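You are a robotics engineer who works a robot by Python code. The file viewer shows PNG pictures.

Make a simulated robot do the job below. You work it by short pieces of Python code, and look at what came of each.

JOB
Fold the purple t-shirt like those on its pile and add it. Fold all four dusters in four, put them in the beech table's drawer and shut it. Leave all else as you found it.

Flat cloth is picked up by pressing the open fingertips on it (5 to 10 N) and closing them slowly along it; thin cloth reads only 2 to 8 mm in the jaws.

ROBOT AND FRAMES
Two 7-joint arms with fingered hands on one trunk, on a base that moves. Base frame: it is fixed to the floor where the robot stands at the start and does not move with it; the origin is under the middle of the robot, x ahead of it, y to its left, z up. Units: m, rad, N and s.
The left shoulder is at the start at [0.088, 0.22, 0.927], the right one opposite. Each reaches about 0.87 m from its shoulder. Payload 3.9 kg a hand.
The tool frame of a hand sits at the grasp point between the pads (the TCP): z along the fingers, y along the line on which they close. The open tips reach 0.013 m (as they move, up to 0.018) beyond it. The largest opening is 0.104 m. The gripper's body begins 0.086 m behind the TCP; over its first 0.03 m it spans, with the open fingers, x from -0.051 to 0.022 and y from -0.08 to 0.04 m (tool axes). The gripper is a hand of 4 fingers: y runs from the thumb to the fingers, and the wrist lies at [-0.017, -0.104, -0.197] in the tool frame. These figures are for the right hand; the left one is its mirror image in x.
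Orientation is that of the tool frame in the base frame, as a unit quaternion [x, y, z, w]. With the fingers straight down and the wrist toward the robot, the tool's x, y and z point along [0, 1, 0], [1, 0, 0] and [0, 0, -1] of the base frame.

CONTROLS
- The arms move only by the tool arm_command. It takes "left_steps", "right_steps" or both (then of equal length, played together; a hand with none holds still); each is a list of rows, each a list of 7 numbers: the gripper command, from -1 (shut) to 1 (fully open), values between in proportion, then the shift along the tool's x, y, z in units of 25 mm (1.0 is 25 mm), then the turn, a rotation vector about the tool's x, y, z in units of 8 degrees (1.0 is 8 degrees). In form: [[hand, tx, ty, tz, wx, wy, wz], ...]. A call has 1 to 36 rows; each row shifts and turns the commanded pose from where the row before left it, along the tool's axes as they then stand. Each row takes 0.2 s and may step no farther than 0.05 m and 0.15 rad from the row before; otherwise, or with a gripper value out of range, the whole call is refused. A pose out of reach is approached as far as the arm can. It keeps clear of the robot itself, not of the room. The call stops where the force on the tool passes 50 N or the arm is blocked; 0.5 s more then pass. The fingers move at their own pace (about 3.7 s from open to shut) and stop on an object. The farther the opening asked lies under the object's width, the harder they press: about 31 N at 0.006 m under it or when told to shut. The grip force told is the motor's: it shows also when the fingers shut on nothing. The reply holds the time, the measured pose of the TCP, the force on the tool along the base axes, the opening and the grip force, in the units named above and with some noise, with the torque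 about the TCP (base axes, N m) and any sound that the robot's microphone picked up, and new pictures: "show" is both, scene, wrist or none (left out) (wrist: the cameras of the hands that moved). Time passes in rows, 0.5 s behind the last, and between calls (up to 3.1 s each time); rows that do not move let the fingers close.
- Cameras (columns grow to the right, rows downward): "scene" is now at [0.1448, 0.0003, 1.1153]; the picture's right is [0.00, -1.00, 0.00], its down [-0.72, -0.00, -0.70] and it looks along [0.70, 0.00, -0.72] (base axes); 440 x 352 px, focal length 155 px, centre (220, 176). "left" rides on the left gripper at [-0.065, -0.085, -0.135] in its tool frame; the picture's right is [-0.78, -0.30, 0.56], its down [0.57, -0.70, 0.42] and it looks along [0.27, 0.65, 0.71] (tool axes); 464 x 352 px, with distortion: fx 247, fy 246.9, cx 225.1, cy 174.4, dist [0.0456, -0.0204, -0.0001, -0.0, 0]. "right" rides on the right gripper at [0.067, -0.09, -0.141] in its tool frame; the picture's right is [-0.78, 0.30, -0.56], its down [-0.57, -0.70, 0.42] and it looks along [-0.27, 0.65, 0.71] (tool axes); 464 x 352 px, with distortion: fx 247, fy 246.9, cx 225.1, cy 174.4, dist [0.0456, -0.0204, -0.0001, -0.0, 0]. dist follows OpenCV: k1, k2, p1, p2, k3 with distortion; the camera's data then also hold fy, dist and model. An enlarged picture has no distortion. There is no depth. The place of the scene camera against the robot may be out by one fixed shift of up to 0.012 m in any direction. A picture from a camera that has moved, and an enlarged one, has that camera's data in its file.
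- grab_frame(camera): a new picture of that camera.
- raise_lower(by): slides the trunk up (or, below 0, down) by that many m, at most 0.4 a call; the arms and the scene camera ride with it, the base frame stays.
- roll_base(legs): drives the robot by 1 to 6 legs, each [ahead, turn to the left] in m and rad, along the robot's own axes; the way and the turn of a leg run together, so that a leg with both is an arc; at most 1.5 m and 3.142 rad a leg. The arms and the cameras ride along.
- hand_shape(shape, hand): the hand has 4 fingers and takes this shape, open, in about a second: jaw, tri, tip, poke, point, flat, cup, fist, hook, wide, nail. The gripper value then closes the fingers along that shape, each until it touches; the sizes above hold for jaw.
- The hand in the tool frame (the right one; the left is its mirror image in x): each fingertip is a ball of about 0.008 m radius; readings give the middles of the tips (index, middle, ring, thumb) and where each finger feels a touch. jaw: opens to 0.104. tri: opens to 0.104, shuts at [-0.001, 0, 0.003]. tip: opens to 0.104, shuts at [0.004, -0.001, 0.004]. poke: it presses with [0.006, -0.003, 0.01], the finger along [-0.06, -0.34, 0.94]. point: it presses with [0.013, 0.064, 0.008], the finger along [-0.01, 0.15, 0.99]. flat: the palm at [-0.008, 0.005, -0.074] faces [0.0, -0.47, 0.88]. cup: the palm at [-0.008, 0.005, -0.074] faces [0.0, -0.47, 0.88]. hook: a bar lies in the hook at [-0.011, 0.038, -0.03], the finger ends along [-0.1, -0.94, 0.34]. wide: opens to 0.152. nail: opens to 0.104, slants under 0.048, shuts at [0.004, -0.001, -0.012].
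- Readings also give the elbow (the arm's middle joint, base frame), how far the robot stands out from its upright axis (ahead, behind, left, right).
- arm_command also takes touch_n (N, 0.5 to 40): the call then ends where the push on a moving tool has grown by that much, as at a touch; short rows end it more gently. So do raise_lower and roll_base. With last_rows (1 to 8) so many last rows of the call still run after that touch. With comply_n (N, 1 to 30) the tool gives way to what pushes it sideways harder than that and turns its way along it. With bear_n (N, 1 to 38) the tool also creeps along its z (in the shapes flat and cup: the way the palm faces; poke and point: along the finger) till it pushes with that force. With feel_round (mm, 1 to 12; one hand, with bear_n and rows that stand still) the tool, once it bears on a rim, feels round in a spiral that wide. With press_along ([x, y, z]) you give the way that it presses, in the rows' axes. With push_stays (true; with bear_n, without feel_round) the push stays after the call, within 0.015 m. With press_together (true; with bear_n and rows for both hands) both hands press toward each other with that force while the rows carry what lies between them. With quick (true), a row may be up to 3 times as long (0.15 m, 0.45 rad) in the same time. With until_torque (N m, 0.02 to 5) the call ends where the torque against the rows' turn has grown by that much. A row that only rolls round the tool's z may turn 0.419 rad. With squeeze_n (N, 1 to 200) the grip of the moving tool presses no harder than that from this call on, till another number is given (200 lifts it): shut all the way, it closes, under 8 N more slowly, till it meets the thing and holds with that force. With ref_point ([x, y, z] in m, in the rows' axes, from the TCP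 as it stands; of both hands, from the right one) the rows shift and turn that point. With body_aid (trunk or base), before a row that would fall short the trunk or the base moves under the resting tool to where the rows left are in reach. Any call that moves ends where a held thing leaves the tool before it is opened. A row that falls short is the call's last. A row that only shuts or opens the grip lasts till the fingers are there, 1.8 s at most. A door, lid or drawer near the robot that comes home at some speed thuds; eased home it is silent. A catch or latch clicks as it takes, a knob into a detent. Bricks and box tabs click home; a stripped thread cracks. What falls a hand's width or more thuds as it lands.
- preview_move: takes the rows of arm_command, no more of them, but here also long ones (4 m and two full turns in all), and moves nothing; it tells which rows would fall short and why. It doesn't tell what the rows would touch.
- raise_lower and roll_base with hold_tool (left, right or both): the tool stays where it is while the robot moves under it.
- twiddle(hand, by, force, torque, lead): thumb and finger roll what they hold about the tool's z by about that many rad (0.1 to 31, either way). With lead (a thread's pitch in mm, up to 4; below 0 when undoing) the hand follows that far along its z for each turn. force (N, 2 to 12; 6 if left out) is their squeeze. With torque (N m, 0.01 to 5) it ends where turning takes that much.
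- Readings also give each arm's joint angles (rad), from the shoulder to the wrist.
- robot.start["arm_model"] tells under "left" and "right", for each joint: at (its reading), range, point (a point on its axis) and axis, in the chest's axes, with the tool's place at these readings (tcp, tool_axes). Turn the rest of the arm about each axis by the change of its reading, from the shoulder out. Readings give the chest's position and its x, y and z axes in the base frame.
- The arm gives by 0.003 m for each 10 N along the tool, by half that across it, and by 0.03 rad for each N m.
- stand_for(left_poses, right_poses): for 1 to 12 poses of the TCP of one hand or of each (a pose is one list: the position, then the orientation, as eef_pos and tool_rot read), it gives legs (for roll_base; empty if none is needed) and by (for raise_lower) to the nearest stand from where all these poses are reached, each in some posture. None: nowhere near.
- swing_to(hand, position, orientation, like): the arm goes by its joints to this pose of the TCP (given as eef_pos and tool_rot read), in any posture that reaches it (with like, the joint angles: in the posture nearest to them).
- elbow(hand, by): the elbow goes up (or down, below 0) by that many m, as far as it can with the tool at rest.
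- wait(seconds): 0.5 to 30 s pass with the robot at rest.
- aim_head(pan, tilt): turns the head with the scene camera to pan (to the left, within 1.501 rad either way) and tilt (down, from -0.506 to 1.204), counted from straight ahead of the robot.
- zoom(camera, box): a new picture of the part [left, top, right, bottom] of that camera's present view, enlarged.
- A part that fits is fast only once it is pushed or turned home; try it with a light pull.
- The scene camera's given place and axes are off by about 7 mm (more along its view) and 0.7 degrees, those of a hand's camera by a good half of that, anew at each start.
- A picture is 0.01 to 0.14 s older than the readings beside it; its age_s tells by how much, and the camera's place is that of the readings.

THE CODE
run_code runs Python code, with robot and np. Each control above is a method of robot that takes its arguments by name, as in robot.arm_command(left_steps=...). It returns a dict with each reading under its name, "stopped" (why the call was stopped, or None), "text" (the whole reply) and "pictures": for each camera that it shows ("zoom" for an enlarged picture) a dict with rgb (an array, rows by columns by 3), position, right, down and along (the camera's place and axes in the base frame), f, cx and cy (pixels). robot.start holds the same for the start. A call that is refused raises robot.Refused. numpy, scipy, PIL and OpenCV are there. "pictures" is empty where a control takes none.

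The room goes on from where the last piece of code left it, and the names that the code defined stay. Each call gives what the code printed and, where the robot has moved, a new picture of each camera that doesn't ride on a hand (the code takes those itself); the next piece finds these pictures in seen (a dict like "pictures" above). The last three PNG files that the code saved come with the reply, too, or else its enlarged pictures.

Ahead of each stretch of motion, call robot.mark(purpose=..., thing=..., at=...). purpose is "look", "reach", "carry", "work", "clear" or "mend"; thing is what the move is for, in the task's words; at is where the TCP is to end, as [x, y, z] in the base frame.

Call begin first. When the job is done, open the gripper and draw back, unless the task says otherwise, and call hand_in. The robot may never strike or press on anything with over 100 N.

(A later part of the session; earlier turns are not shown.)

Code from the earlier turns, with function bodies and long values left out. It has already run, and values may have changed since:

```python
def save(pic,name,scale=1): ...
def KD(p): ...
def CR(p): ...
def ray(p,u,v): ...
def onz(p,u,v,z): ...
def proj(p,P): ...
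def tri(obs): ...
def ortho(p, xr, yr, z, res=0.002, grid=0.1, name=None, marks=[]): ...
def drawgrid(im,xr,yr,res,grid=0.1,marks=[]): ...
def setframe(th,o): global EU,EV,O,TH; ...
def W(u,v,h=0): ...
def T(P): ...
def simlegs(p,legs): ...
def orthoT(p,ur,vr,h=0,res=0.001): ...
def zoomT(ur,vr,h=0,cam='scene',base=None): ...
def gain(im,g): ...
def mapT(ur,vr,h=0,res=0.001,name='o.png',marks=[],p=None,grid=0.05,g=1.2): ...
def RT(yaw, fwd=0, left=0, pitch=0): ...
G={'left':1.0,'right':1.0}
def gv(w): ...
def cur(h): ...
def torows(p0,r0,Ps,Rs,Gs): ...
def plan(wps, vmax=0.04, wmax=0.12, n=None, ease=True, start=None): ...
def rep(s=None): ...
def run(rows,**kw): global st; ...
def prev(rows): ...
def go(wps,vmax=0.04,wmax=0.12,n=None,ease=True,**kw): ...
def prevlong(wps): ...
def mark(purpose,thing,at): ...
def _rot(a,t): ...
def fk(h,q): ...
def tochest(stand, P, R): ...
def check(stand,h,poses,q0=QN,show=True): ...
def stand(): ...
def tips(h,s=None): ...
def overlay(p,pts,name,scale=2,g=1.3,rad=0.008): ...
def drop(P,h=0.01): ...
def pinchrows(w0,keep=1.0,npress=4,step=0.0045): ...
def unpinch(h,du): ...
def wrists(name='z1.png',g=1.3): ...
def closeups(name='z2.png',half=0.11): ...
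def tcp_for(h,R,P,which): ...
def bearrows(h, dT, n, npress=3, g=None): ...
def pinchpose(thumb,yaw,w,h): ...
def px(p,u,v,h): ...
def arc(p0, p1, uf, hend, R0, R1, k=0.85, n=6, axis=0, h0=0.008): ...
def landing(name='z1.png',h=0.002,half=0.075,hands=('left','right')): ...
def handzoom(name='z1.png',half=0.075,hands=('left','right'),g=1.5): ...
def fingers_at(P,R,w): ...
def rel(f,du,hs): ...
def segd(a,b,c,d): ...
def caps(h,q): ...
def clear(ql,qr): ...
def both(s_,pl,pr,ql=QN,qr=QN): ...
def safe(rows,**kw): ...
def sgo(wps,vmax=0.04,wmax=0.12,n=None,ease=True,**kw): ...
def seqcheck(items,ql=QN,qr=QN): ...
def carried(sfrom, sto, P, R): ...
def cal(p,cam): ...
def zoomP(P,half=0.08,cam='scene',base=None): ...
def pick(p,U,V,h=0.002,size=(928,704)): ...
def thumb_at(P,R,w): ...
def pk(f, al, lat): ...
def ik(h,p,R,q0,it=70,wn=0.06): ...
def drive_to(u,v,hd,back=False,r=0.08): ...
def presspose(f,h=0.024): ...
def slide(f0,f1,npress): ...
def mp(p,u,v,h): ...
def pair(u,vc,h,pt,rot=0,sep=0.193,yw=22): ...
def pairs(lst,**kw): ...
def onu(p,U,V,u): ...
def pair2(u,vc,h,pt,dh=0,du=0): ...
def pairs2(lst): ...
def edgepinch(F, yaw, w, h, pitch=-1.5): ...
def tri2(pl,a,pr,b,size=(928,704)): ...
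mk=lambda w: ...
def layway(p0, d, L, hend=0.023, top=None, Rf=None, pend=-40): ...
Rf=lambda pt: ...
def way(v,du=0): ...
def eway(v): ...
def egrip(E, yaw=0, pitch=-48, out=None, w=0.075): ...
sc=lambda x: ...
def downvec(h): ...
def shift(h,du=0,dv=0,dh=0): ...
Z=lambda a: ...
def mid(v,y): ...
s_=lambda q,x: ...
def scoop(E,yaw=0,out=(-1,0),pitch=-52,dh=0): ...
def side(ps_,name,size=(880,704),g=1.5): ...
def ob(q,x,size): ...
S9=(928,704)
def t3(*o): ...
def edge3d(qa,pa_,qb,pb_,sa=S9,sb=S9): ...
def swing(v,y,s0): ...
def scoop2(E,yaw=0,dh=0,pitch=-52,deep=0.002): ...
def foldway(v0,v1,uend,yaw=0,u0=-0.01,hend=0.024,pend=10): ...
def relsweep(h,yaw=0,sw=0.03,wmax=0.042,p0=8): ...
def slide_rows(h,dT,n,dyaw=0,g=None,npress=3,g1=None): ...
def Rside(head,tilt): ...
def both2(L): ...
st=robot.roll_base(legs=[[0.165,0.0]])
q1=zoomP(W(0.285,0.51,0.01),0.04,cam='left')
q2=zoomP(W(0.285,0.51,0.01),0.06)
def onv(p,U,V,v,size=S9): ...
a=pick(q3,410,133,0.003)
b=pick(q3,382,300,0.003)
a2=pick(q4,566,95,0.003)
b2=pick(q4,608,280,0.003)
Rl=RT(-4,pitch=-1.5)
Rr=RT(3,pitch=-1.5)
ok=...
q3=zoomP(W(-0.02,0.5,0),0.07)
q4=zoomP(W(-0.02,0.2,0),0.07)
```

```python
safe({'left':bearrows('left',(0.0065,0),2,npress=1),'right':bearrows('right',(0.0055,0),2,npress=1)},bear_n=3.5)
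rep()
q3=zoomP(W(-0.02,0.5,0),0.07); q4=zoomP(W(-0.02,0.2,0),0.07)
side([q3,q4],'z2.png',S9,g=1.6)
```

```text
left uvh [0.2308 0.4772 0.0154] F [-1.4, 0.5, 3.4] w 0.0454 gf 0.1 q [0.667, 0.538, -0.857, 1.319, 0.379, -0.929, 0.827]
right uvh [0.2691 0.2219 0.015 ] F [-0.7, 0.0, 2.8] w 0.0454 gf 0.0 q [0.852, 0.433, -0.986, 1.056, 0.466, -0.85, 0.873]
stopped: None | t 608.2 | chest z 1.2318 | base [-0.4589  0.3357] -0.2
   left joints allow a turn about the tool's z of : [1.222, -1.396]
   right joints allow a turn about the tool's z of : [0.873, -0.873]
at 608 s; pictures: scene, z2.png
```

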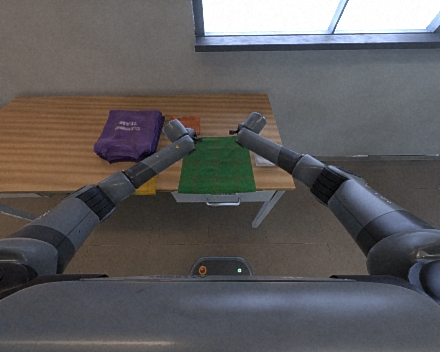

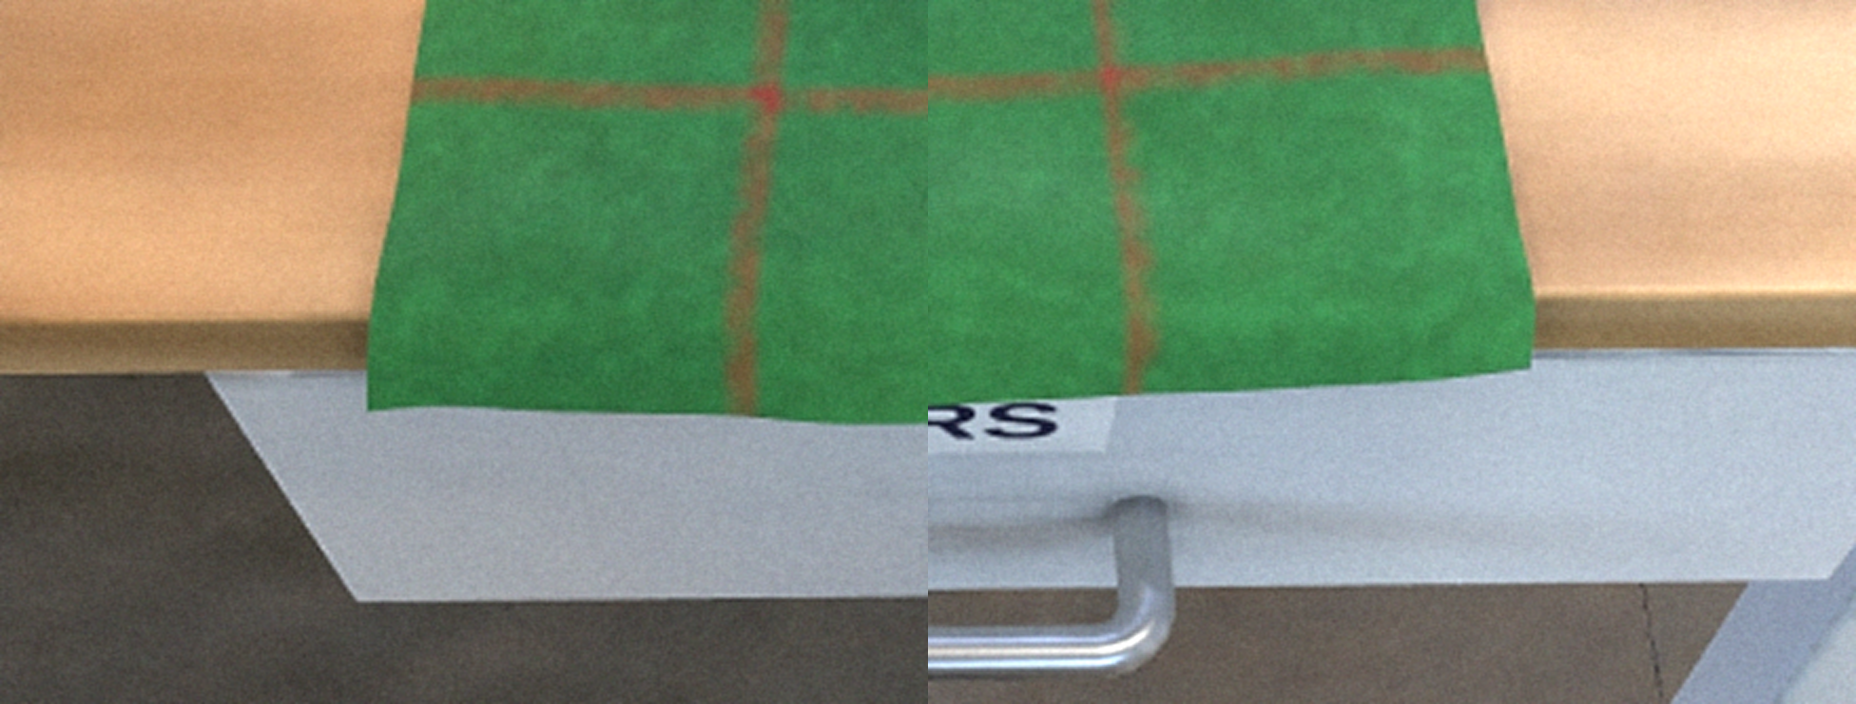

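```python
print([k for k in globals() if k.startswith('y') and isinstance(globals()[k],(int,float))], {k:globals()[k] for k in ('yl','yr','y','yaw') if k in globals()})
vl,vr=0.499,0.199
for yw in (0,8,15,22):
    sl=scoop((-0.0105,vl),-yw); sr=scoop((-0.0105,vr),yw,dh=-0.002)
    wps={'left':[(shift('left',-0.003,0.002,0.035),None,None)]+swing(vl,-yw,sl[0]),'right':[(shift('right',-0.003,0,0.035),None,None)]+swing(vr,yw,sr[0])}
    rows=plan(wps,vmax=0.035)
    print(yw,len(rows['left']),prev(rows).split('left fingertips')[0][:400])
    for hd,s_ in (('left',sl),('right',sr)): check((-0.4589,0.3357,0,1.232),hd,[s_[0][:2]],st[hd+'_joint angles'])
```

```text
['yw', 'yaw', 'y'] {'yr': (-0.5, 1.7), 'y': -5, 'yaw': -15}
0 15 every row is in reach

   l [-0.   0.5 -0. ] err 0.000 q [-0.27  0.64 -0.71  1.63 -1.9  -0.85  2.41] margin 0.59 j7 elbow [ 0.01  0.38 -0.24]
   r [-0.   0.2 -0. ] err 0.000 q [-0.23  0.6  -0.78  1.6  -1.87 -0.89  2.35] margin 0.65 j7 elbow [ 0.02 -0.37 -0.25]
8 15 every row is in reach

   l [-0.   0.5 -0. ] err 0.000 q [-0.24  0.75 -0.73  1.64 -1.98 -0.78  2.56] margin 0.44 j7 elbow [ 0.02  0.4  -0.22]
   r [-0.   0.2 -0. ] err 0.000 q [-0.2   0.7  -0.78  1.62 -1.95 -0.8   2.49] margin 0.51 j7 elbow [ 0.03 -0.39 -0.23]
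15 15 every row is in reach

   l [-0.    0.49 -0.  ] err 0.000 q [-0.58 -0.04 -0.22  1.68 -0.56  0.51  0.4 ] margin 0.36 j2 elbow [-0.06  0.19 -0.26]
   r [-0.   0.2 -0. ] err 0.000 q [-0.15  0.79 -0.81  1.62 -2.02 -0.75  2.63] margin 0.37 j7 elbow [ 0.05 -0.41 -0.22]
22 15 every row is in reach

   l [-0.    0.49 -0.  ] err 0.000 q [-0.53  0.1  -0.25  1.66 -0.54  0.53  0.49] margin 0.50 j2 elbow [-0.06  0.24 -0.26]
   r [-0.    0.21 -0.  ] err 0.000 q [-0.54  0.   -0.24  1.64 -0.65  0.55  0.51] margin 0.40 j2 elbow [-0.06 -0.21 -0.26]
at 608 s; pictures: scene
```

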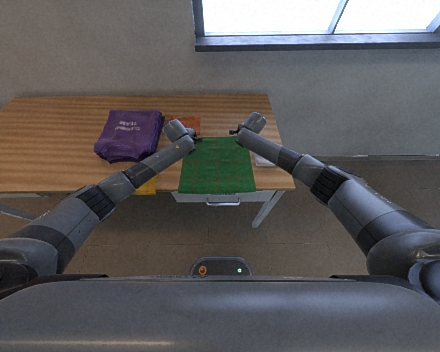

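```python
yw=5
sl=scoop((-0.0105,vl),-yw); sr=scoop((-0.0105,vr),yw,dh=-0.002)
mark('reach','green duster',sr[0][0])
wps={'left':[(shift('left',-0.003,0.002,0.035),None,None)]+swing(vl,-yw,sl[0]),'right':[(shift('right',-0.003,0,0.035),None,None)]+swing(vr,yw,sr[0])}
sgo(wps,vmax=0.025,wmax=0.09)
rep(); print([T(tips(h)[3]) for h in ('left','right')])
handzoom('z1.png',0.06,g=1.8)
pm=mapT((-0.15,0.55),(-0.05,0.8),0.003,0.001,'m.png')
```

```text
left uvh [-0.0031  0.4973 -0.0031] F [-0.4, -0.5, 0.8] w 0.0605 gf 0.0 q [-0.251, 0.695, -0.717, 1.623, -1.955, -0.801, 2.503]
right uvh [-0.0021  0.2008 -0.0068] F [-0.3, 0.1, 0.4] w 0.0598 gf 0.0 q [-0.093, 0.742, -0.939, 1.592, -1.773, -0.937, 2.412]
stopped: None | t 612.5 | chest z 1.2324 | base [-0.4589  0.3357] -0.2
   left joints allow a turn about the tool's z of : [5.76, -1.745]
   right joints allow a turn about the tool's z of : [2.094, -5.76]
[array([-0.0224,  0.4984, -0.0356]), array([-0.0223,  0.199 , -0.0401])]
at 612 s; pictures: scene, z1.png, m.png
```

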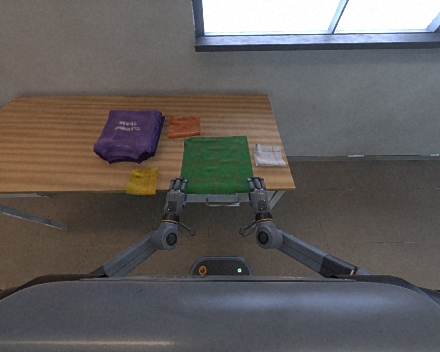

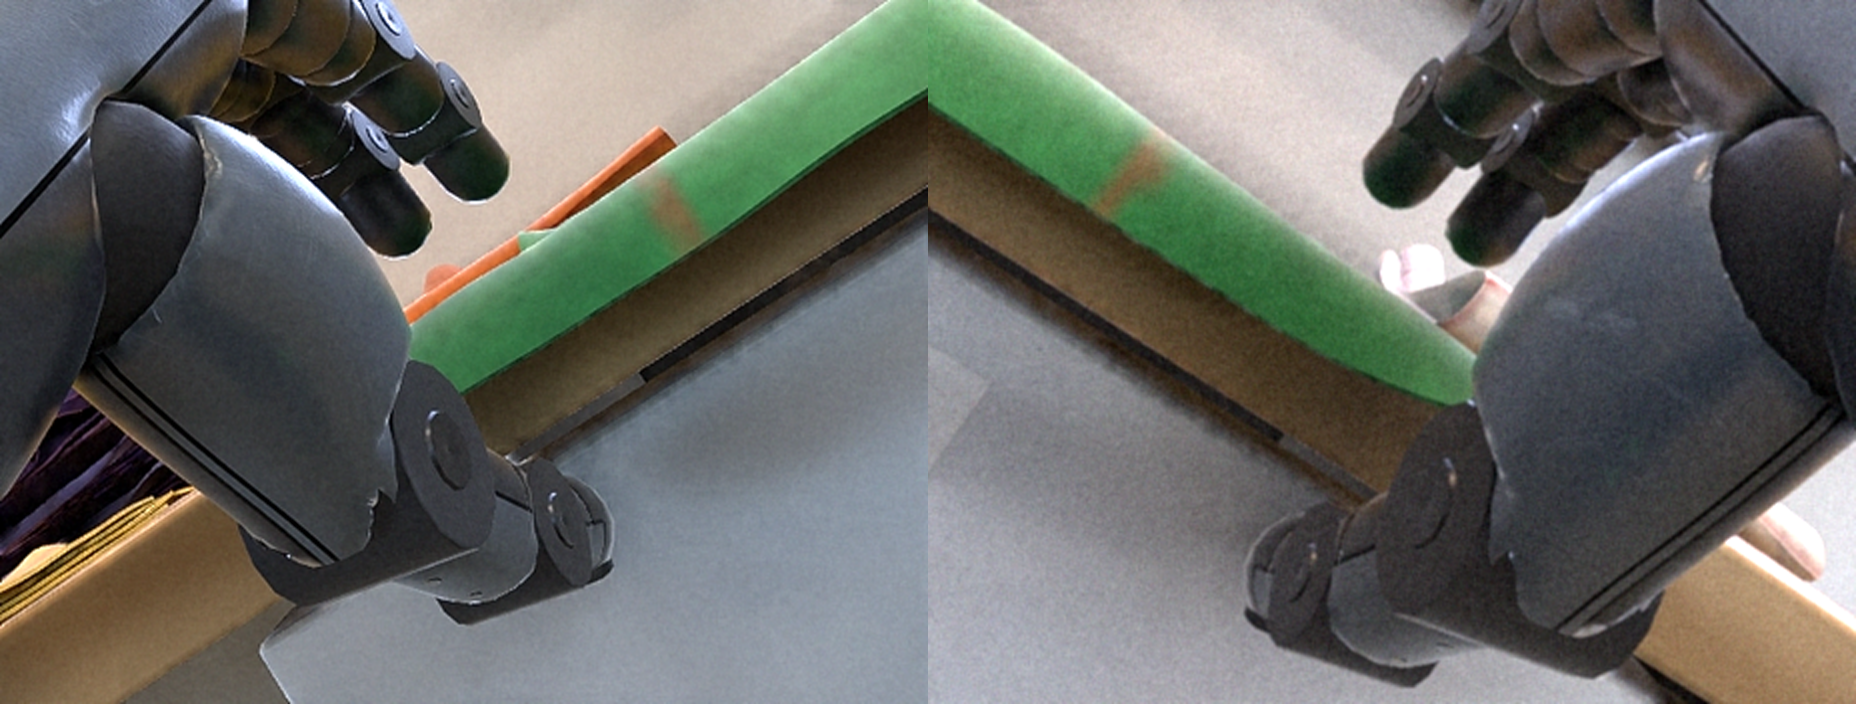

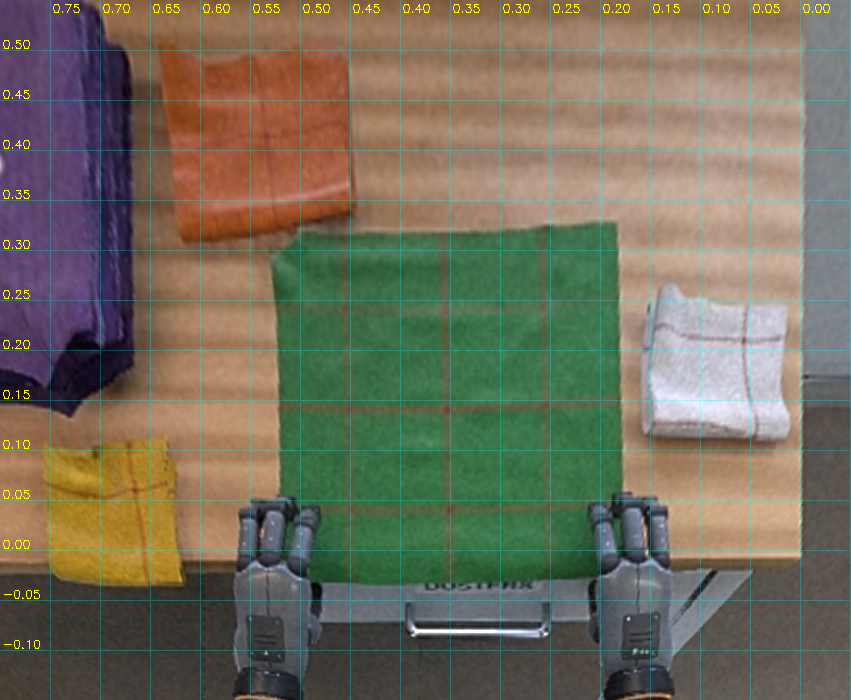

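```python
mark('work','green duster',W(0.28,0.207,0.024))
rows=plan({'left':scoop2((-0.0105,vl),-yw),'right':scoop2((-0.0105,vr),yw,dh=-0.002)},n=14,ease=False)
for h in rows: rows[h]+=[[-1,0,0,0,0,0,0]]*2
safe(rows,squeeze_n=13)
rep()
handzoom('z1.png',0.05,g=1.8)
qa=zoomP(cur('left')[0],0.06); qb=zoomP(cur('right')[0],0.06); side([qa,qb],'z2.png',S9)
```

```text
left uvh [-0.0079  0.4986  0.0228] F [-0.4, -0.4, 0.5] w 0.0 gf 12.8 q [-0.342, 0.714, -0.642, 1.801, -1.778, -0.654, 2.292]
right uvh [-0.0081  0.1988  0.0208] F [0.0, 0.0, 0.4] w 0.0 gf 12.7 q [-0.166, 0.798, -0.881, 1.782, -1.604, -0.836, 2.224]
stopped: None | t 616.1 | chest z 1.2324 | base [-0.4589  0.3357] -0.2
   right_mean force : [0.02, -0.05, 0.45]
   right joints allow a turn about the tool's z of : [1.92, -4.538]
   left joints allow a turn about the tool's z of : [2.793, -1.396]
   left_mean force : [-0.34, -0.4, 0.46]
at 616 s; pictures: scene, z1.png, z2.png
```

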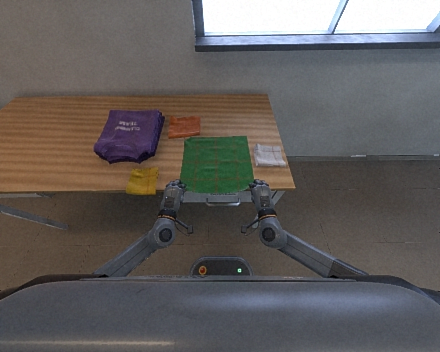

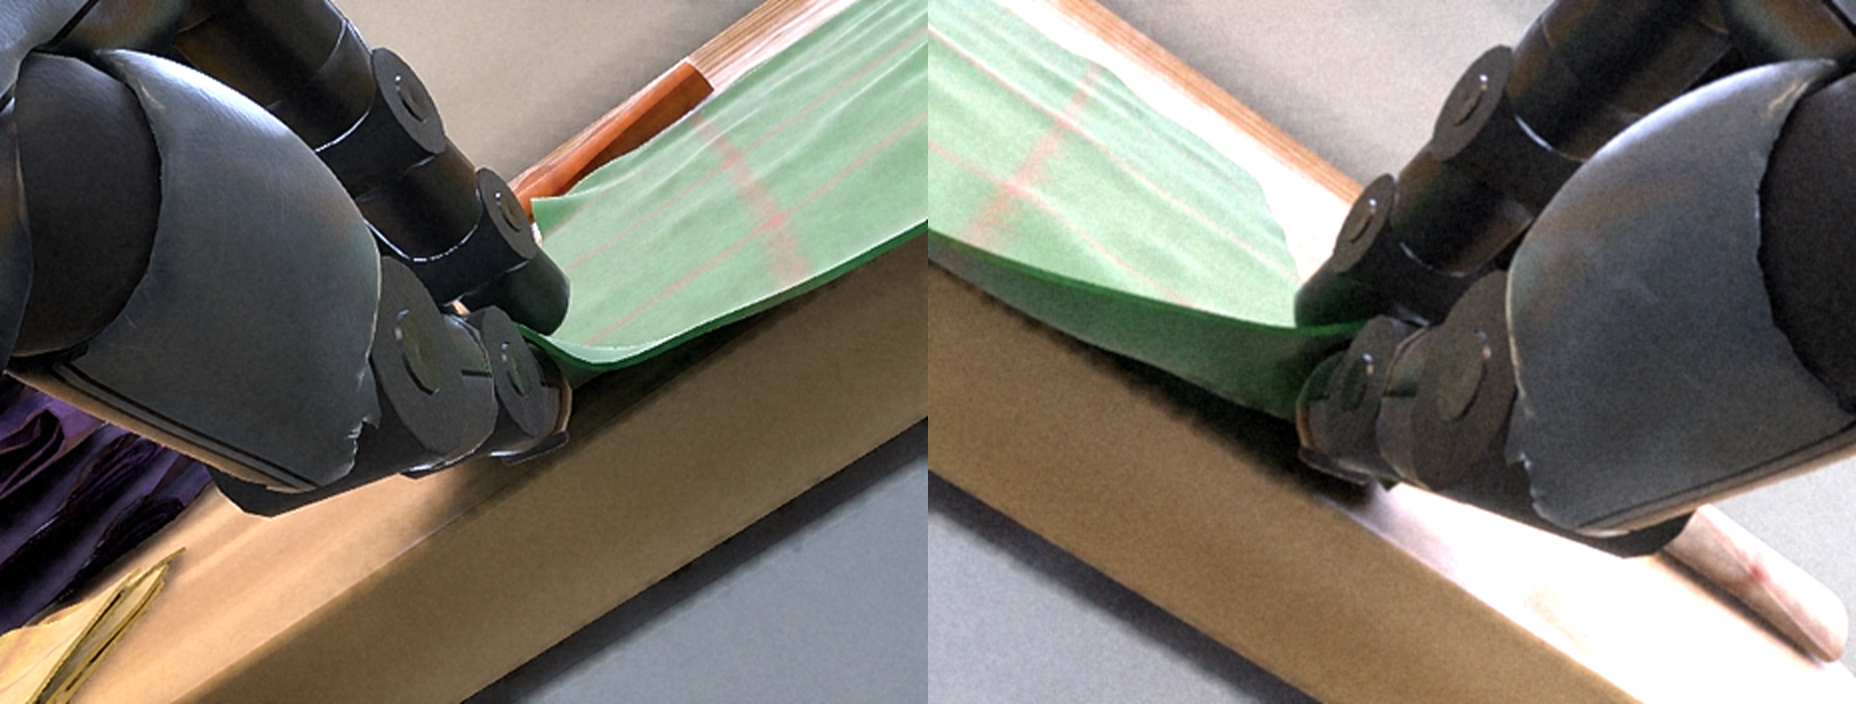

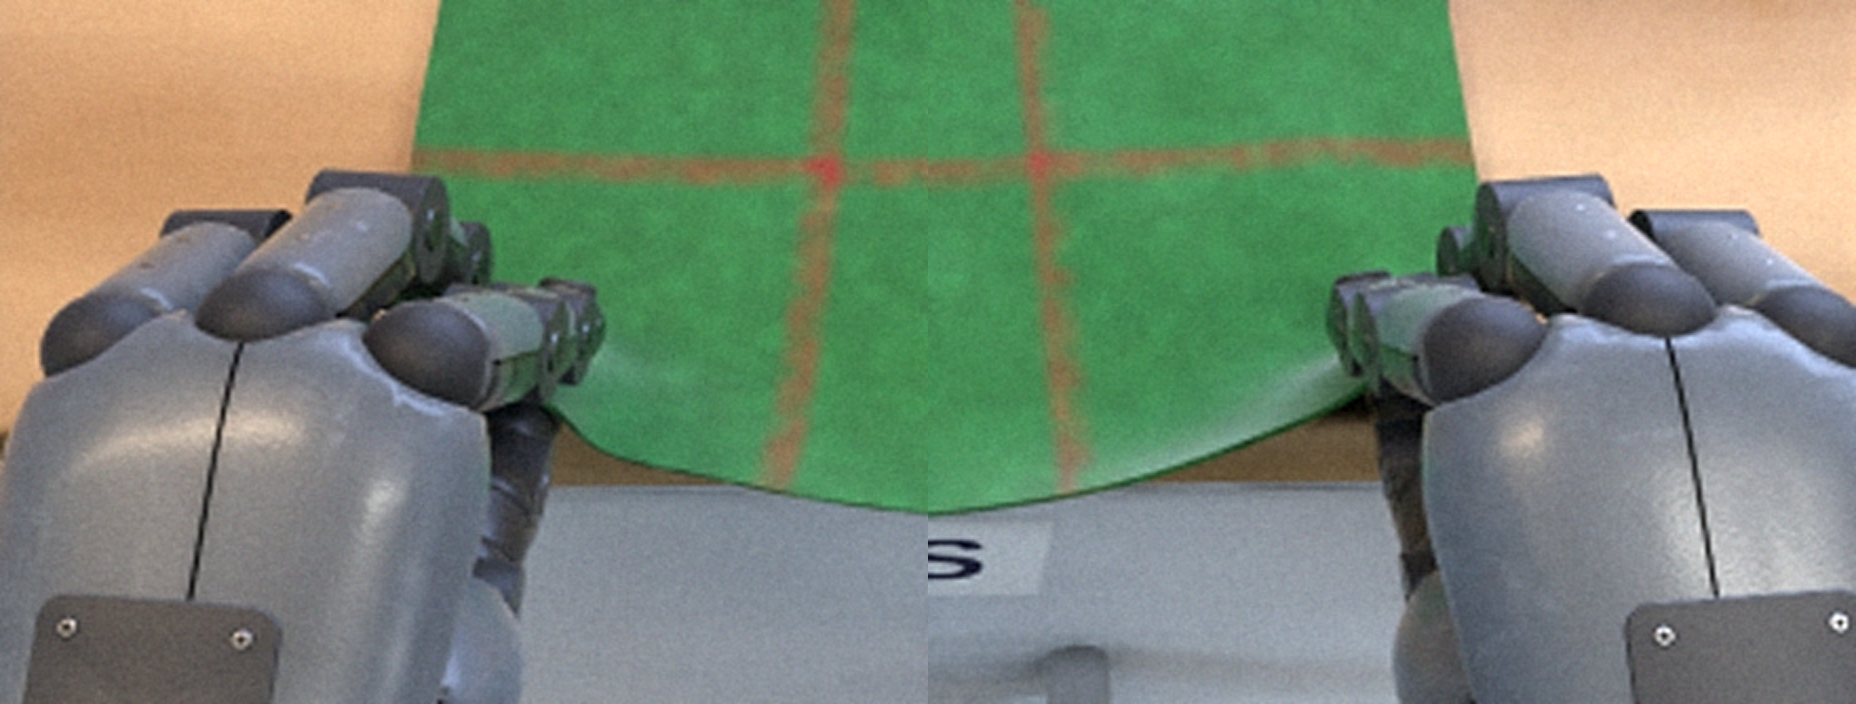

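```python
wps={'left':foldway(0.4986,0.507,0.281,yaw=-yw,pend=8),'right':foldway(0.199,0.2075,0.291,yaw=yw,pend=8)}
rows=plan(wps,vmax=0.02,wmax=0.08)
print(len(rows['left']))
safe(rows)
rep()
handzoom('z1.png',0.06,g=1.6)
pm=mapT((-0.05,0.55),(-0.05,0.8),0.005,0.001,'m.png')
```

```text
22
left uvh [0.2814 0.5064 0.0234] F [-0.6, 0.7, 0.5] w 0.0 gf 13.4 q [0.904, 0.367, -0.749, 0.848, 0.602, -0.991, 0.565]
right uvh [0.2911 0.2073 0.0232] F [-0.3, 0.2, 0.6] w 0.0 gf 12.6 q [1.031, 0.258, -0.874, 0.653, 0.682, -0.929, 0.599]
stopped: None | t 621.3 | chest z 1.2324 | base [-0.4589  0.3357] -0.2
   left joints allow a turn about the tool's z of : [0.524, -0.698]
   right joints allow a turn about the tool's z of : [0.349, -0.349]
at 624 s; pictures: scene, z1.png, m.png
```

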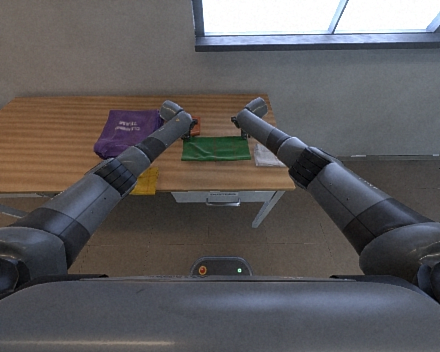

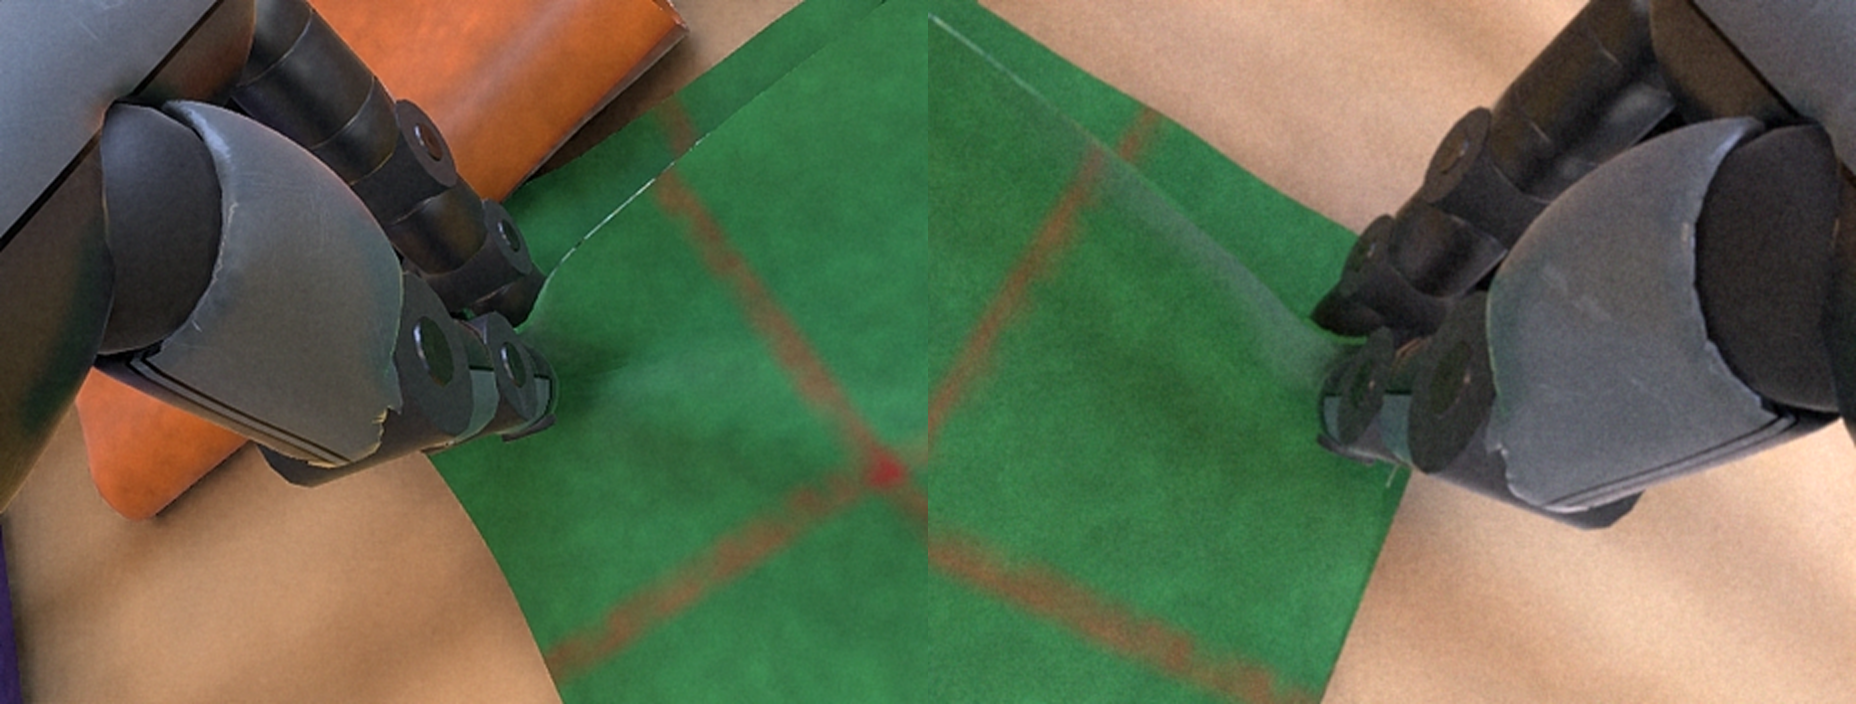

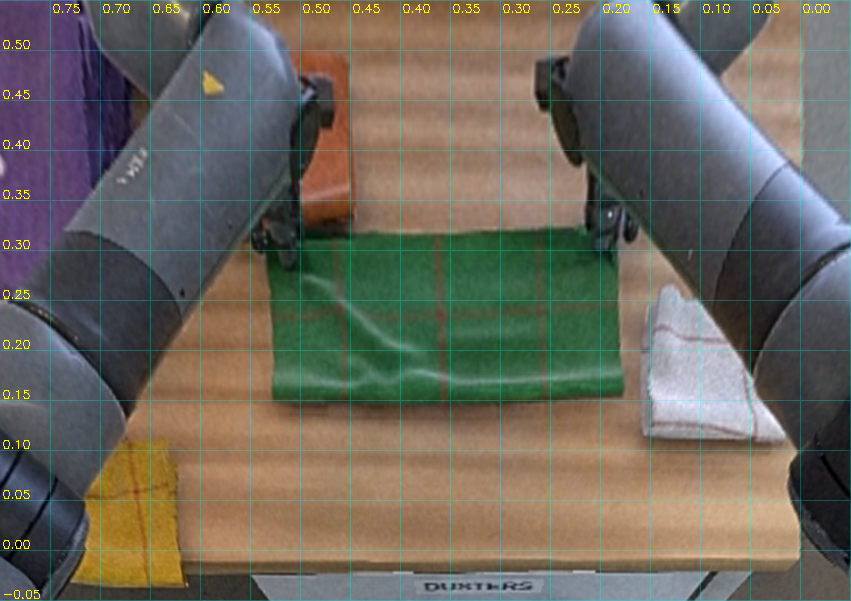

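```python
def relway(h,du,dv,yaw,sw=0.022,ps=(7,2,-12,-20)):
    p,R=cur(h); th=T(tips(h)[3])+np.array([du,dv,0]); Rs=[RT(yaw,pitch=x) for x in ps]
    return [(shift(h,du,dv,0),Rs[0],-1),
            (thumb_at(W(th[0],th[1],th[2]+0.001),Rs[1],0.014),Rs[1],gv(0.014)),
            (thumb_at(W(th[0]+0.4*sw,th[1],th[2]+0.002),Rs[2],0.027),Rs[2],gv(0.027)),
            (thumb_at(W(th[0]+sw,th[1],th[2]+0.008),Rs[3],0.038),Rs[3],gv(0.038)),
            (thumb_at(W(th[0]+sw-0.02,th[1],th[2]+0.045),Rs[3],0.046),Rs[3],gv(0.046))]
wl=relway('left',0.012,-0.004,0); wr=relway('right',0.010,0.0,0)
ok=sgo({'left':wl[:1],'right':wr[:1]},n=3)
mark('clear','green duster',wr[-1][0])
if ok: sgo({'left':wl[1:],'right':wr[1:]},vmax=0.012,wmax=0.08)
rep()
handzoom('z1.png',0.08,g=1.6)
pm=mapT((-0.05,0.55),(-0.05,0.8),0.005,0.001,'m.png')
```

```text
left uvh [0.3131 0.5041 0.0772] F [-0.3, 0.0, 0.0] w 0.0442 gf 0.1 q [0.695, 0.468, -0.737, 1.15, 0.037, -0.703, 0.969]
right uvh [0.3243 0.2058 0.0779] F [0.2, -0.2, 0.2] w 0.0451 gf 0.2 q [0.805, 0.428, -0.881, 1.044, 0.03, -0.682, 1.115]
stopped: None | t 629.3 | chest z 1.2329 | base [-0.4589  0.3357] -0.2
   left joints allow a turn about the tool's z of : [0.698, -1.396]
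   right joints allow a turn about the tool's z of : [1.047, -0.524]
at 629 s; pictures: scene, z1.png, m.png
```

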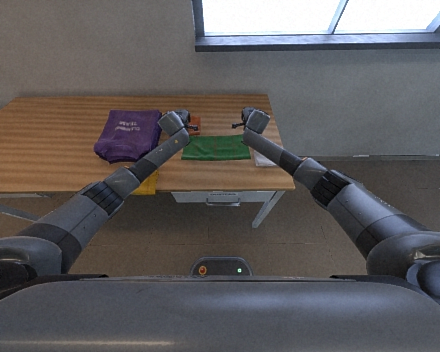

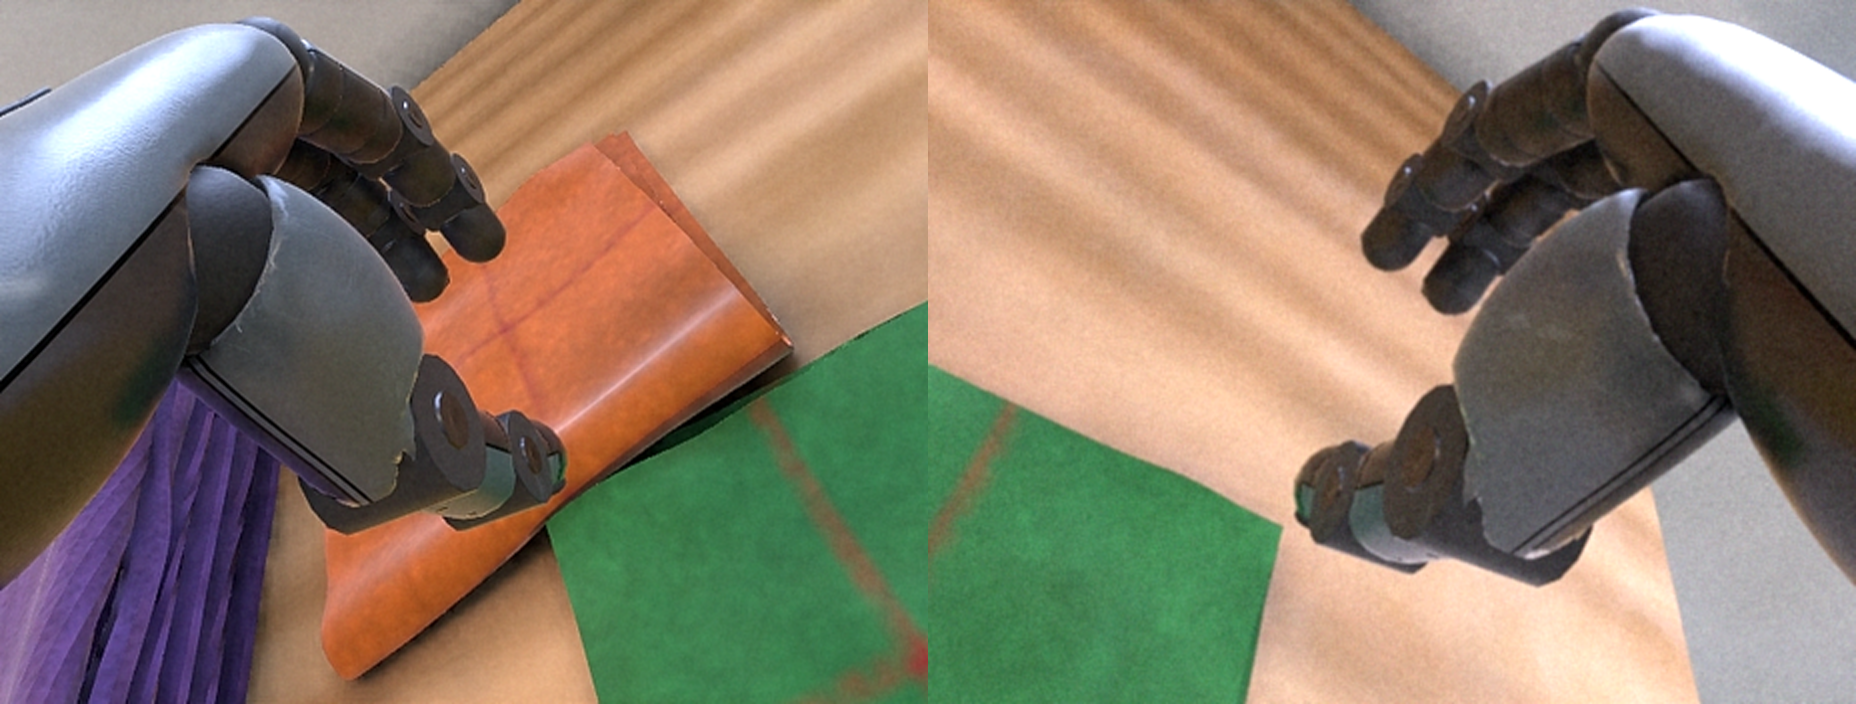

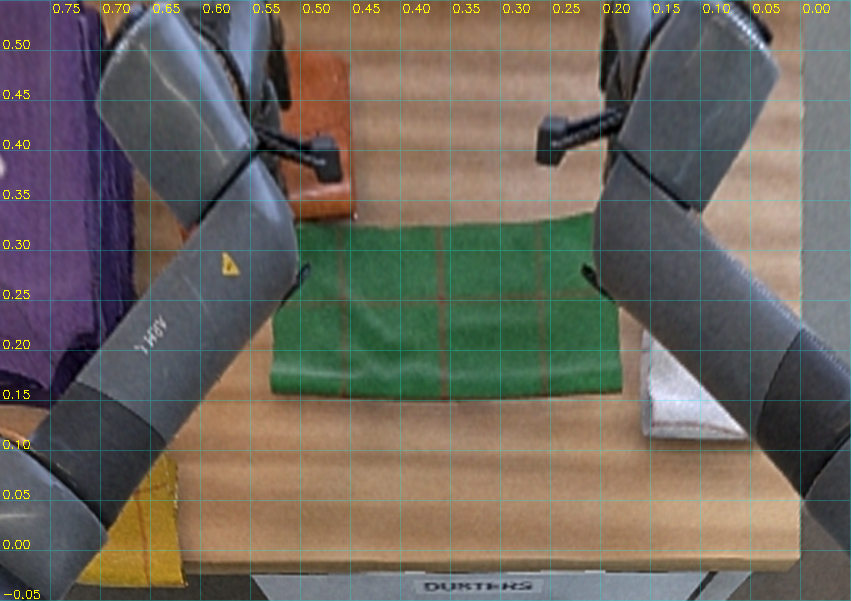

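```python
def twistpose(C,th,yl0,yr0,half=0.095,h=0.017):
    t=np.radians(th); a=np.array([-np.sin(t),np.cos(t)])
    return (W(*(np.array(C)+half*a),h),RT(yl0+th,pitch=-1.5)),(W(*(np.array(C)-half*a),h),RT(yr0+th,pitch=-1.5))
CP=[((0.238,0.353),0),((0.215,0.362),18),((0.192,0.362),40),((0.172,0.352),65),((0.158,0.34),90)]
stand=(-0.4589,0.3357,0,1.232)
for yl0,yr0 in [(-65,-30),(-60,-20),(-55,-40)]:
    print(yl0,yr0)
    seqcheck([(str(th),stand,*twistpose(C,th,yl0,yr0)) for C,th in CP],st['left_joint angles'],st['right_joint angles'])
```

```text
-65 -30
0        err 0.000 mg 0.82 0.47 arm 0.049 tor 0.109 [ 0.91  0.42 -0.69  0.88  1.37 -1.01 -0.89] [ 0.73  0.07 -0.65  0.96 -0.14 -1.27  1.32]
18       err 0.000 mg 0.92 0.49 arm 0.049 tor 0.106 [ 0.56  0.52 -0.61  1.43  0.9  -0.97 -0.27] [ 0.69  0.09 -0.61  1.03 -0.07 -1.11  0.99]
40       err 0.000 mg 0.81 0.53 arm 0.049 tor 0.116 [ 0.31  0.41 -0.59  1.7   0.34 -1.06  0.29] [ 0.71  0.13 -0.59  1.03  0.18 -0.95  0.55]
65       err 0.000 mg 0.55 0.55 arm 0.049 tor 0.037 [ 0.16  0.15 -0.64  1.74 -0.23 -1.25  0.74] [ 0.82  0.15 -0.58  0.93  0.61 -0.86 -0.06]
90       err 0.000 mg 0.30 0.49 arm 0.044 tor -0.026 [ 0.18 -0.1  -0.72  1.54 -0.58 -1.48  1.19] [ 1.05  0.09 -0.57  0.57  1.11 -0.91 -0.76]
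-60 -20
0        err 0.000 mg 0.85 0.52 arm 0.066 tor 0.109 [ 0.86  0.44 -0.69  0.97  1.3  -0.97 -0.74] [ 0.69  0.12 -0.65  1.05 -0.09 -1.19  1.15]
18       err 0.000 mg 0.91 0.54 arm 0.066 tor 0.109 [ 0.54  0.5  -0.6   1.45  0.81 -0.96 -0.15] [ 0.67  0.14 -0.6   1.08  0.03 -1.04  0.8 ]
40       err 0.000 mg 0.78 0.57 arm 0.066 tor 0.117 [ 0.29  0.38 -0.59  1.7   0.25 -1.08  0.38] [ 0.72  0.17 -0.58  1.04  0.35 -0.91  0.31]
65       err 0.000 mg 0.52 0.57 arm 0.066 tor 0.030 [ 0.16  0.12 -0.64  1.71 -0.29 -1.29  0.82] [ 0.87  0.17 -0.58  0.85  0.82 -0.88 -0.34]
90       err 0.008 mg 0.28 0.33 arm 0.047 tor -0.031 [ 0.2  -0.12 -0.72  1.5  -0.61 -1.53  1.27] [ 1.2   0.1  -0.83  0.36  1.56 -0.91 -1.06]
-55 -40
0        err 0.000 mg 0.86 0.42 arm 0.036 tor 0.113 [ 0.82  0.46 -0.69  1.04  1.21 -0.93 -0.6 ] [ 0.79  0.01 -0.64  0.84 -0.17 -1.34  1.48]
18       err 0.000 mg 0.89 0.45 arm 0.036 tor 0.106 [ 0.51  0.49 -0.6   1.47  0.71 -0.96 -0.03] [ 0.73  0.05 -0.61  0.95 -0.14 -1.19  1.18]
40       err 0.000 mg 0.75 0.49 arm 0.036 tor 0.109 [ 0.28  0.35 -0.59  1.7   0.16 -1.11  0.47] [ 0.72  0.09 -0.6   1.    0.04 -1.    0.77]
65       err 0.000 mg 0.49 0.53 arm 0.036 tor 0.025 [ 0.16  0.09 -0.64  1.69 -0.35 -1.33  0.9 ] [ 0.78  0.13 -0.59  0.96  0.42 -0.87  0.21]
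90       err 0.000 mg 0.26 0.52 arm 0.019 tor -0.032 [ 0.22 -0.14 -0.71  1.46 -0.63 -1.57  1.35] [ 0.92  0.11 -0.58  0.78  0.88 -0.88 -0.44]
at 629 s; pictures: none, as the robot has not moved
```

```python
CP=[((0.238,0.353),0),((0.215,0.362),18),((0.192,0.364),40),((0.172,0.356),65),((0.158,0.348),90)]
for yl0,yr0 in [(-80,-30),(-85,-30),(-75,-28)]:
    print(yl0,yr0)
    seqcheck([(str(th),stand,*twistpose(C,th,yl0,yr0)) for C,th in CP],st['left_joint angles'],st['right_joint angles'])
    P=[twistpose(C,th,yl0,yr0) for C,th in CP]
    wps={'left':[(W(0.25,0.46,0.06),RT(yl0*0.7,pitch=-6),gv(0.05))]+[x[0]+(None,) for x in P],'right':[(W(0.26,0.245,0.06),RT(yr0*0.7,pitch=-6),gv(0.05))]+[x[1]+(None,) for x in P]}
    rows=plan(wps,vmax=0.04,wmax=0.125); print(len(rows['left']),prev(rows).split('left fingertips')[0][:500])
```

```text
-80 -30
0        err 0.003 mg 0.33 0.47 arm 0.045 tor 0.109 [ 1.14  0.26 -0.68  0.36  1.57 -1.16 -1.4 ] [ 0.73  0.07 -0.65  0.96 -0.14 -1.27  1.32]
18       err 0.000 mg 0.93 0.49 arm 0.047 tor 0.106 [ 0.65  0.52 -0.61  1.31  1.17 -1.04 -0.64] [ 0.69  0.09 -0.61  1.03 -0.07 -1.11  0.99]
40       err 0.000 mg 0.82 0.53 arm 0.047 tor 0.116 [ 0.36  0.5  -0.59  1.69  0.63 -1.02 -0.02] [ 0.71  0.13 -0.59  1.03  0.18 -0.95  0.55]
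65       err 0.000 mg 0.65 0.55 arm 0.047 tor 0.063 [ 0.17  0.25 -0.62  1.79  0.   -1.17  0.49] [ 0.82  0.14 -0.58  0.92  0.61 -0.86 -0.05]
90       err 0.000 mg 0.38 0.47 arm 0.047 tor -0.006 [ 0.13 -0.02 -0.7   1.66 -0.47 -1.35  0.93] [ 1.07  0.07 -0.58  0.52  1.12 -0.89 -0.77]
27 every row is in reach

-85 -30
0        err 0.010 mg 0.33 0.47 arm 0.041 tor 0.109 [ 1.15  0.26 -0.68  0.36  1.57 -1.2  -1.47] [ 0.73  0.07 -0.65  0.96 -0.14 -1.27  1.32]
18       err 0.000 mg 0.92 0.49 arm 0.047 tor 0.106 [ 0.68  0.51 -0.6   1.26  1.23 -1.08 -0.76] [ 0.69  0.09 -0.61  1.03 -0.07 -1.11  0.99]
40       err 0.000 mg 0.84 0.53 arm 0.047 tor 0.116 [ 0.38  0.52 -0.58  1.67  0.72 -1.02 -0.13] [ 0.71  0.13 -0.59  1.03  0.18 -0.95  0.55]
65       err 0.000 mg 0.68 0.55 arm 0.047 tor 0.072 [ 0.18  0.28 -0.62  1.81  0.08 -1.15  0.4 ] [ 0.82  0.14 -0.58  0.92  0.61 -0.86 -0.05]
90       err 0.000 mg 0.41 0.47 arm 0.047 tor -0.004 [ 0.12  0.01 -0.7   1.69 -0.42 -1.31  0.85] [ 1.07  0.07 -0.58  0.52  1.12 -0.89 -0.77]
27 left hand would fall short: row 13 (row 13: the arm is stretched; short by 0.009 m and 0.105 rad; another posture of the arm reaches the last pose; with body_aid the robot looks for a place from which the rows are in reach)

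-75 -28
0        err 0.000 mg 0.56 0.48 arm 0.051 tor 0.109 [ 1.04  0.34 -0.67  0.6   1.5  -1.12 -1.2 ] [ 0.72  0.08 -0.65  0.98 -0.13 -1.26  1.28]
18       err 0.000 mg 0.92 0.50 arm 0.051 tor 0.106 [ 0.62  0.52 -0.6   1.36  1.08 -1.01 -0.52] [ 0.68  0.1  -0.6   1.04 -0.05 -1.09  0.95]
40       err 0.000 mg 0.81 0.54 arm 0.051 tor 0.117 [ 0.34  0.47 -0.58  1.7   0.53 -1.03  0.08] [ 0.72  0.13 -0.59  1.03  0.21 -0.94  0.51]
65       err 0.000 mg 0.61 0.55 arm 0.051 tor 0.054 [ 0.16  0.21 -0.62  1.78 -0.08 -1.19  0.57] [ 0.83  0.15 -0.58  0.91  0.65 -0.86 -0.11]
90       err 0.000 mg 0.36 0.35 arm 0.051 tor -0.010 [ 0.14 -0.04 -0.7   1.63 -0.51 -1.39  1.02] [ 1.15  0.04 -0.61  0.39  1.23 -0.88 -0.88]
26 every row is in reach
at 629 s; pictures: scene
```

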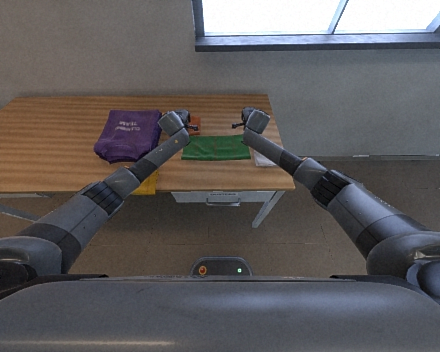

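```python
yl0,yr0=-74,-33
P=[twistpose(C,th,yl0,yr0,half=0.094+0.003*min(1,th/40),h=0.022) for C,th in CP]
mark('reach','green duster',P[0][0][0])
wps={'left':[(W(0.255,0.462,0.06),RT(yl0*0.75,pitch=-6),gv(0.05)),P[0][0]+(None,)],'right':[(W(0.262,0.245,0.06),RT(yr0*0.75,pitch=-6),gv(0.05)),P[0][1]+(None,)]}
ok=sgo(wps,vmax=0.03)
if ok:
    start={'left':(P[0][0][0],P[0][0][1],G['left']),'right':(P[0][1][0],P[0][1][1],G['right'])}
    rows=plan({'left':[x[0] for x in P[1:]],'right':[x[1] for x in P[1:]]},n=24,start=start)
    for h in rows: rows[h]=[[G[h],0,0,0,0,0,0]]*4+rows[h]
    mark('work','green duster',P[-1][0][0])
    safe(rows,bear_n=4)
rep()
pm=mapT((-0.1,0.55),(-0.05,0.8),0.005,0.001,'m.png')
wrists('z1.png')
```

```text
left uvh [0.0622 0.3457 0.015 ] F [0.6, 1.6, 4.3] w 0.0502 gf 0.0 q [0.417, 0.302, -1.016, 1.688, -0.157, -1.511, 1.414]
right uvh [0.2539 0.3479 0.0151] F [-1.0, -0.6, 1.5] w 0.0291 gf 0.1 q [1.11, 0.117, -0.826, 0.529, 1.328, -0.805, -0.688]
stopped: None | t 638.8 | chest z 1.2327 | base [-0.4589  0.3357] -0.2
   left joints allow a turn about the tool's z of : [2.793, -0.698]
   right joints allow a turn about the tool's z of : [0.0, 0.0]
at 639 s; pictures: scene, m.png, z1.png
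```

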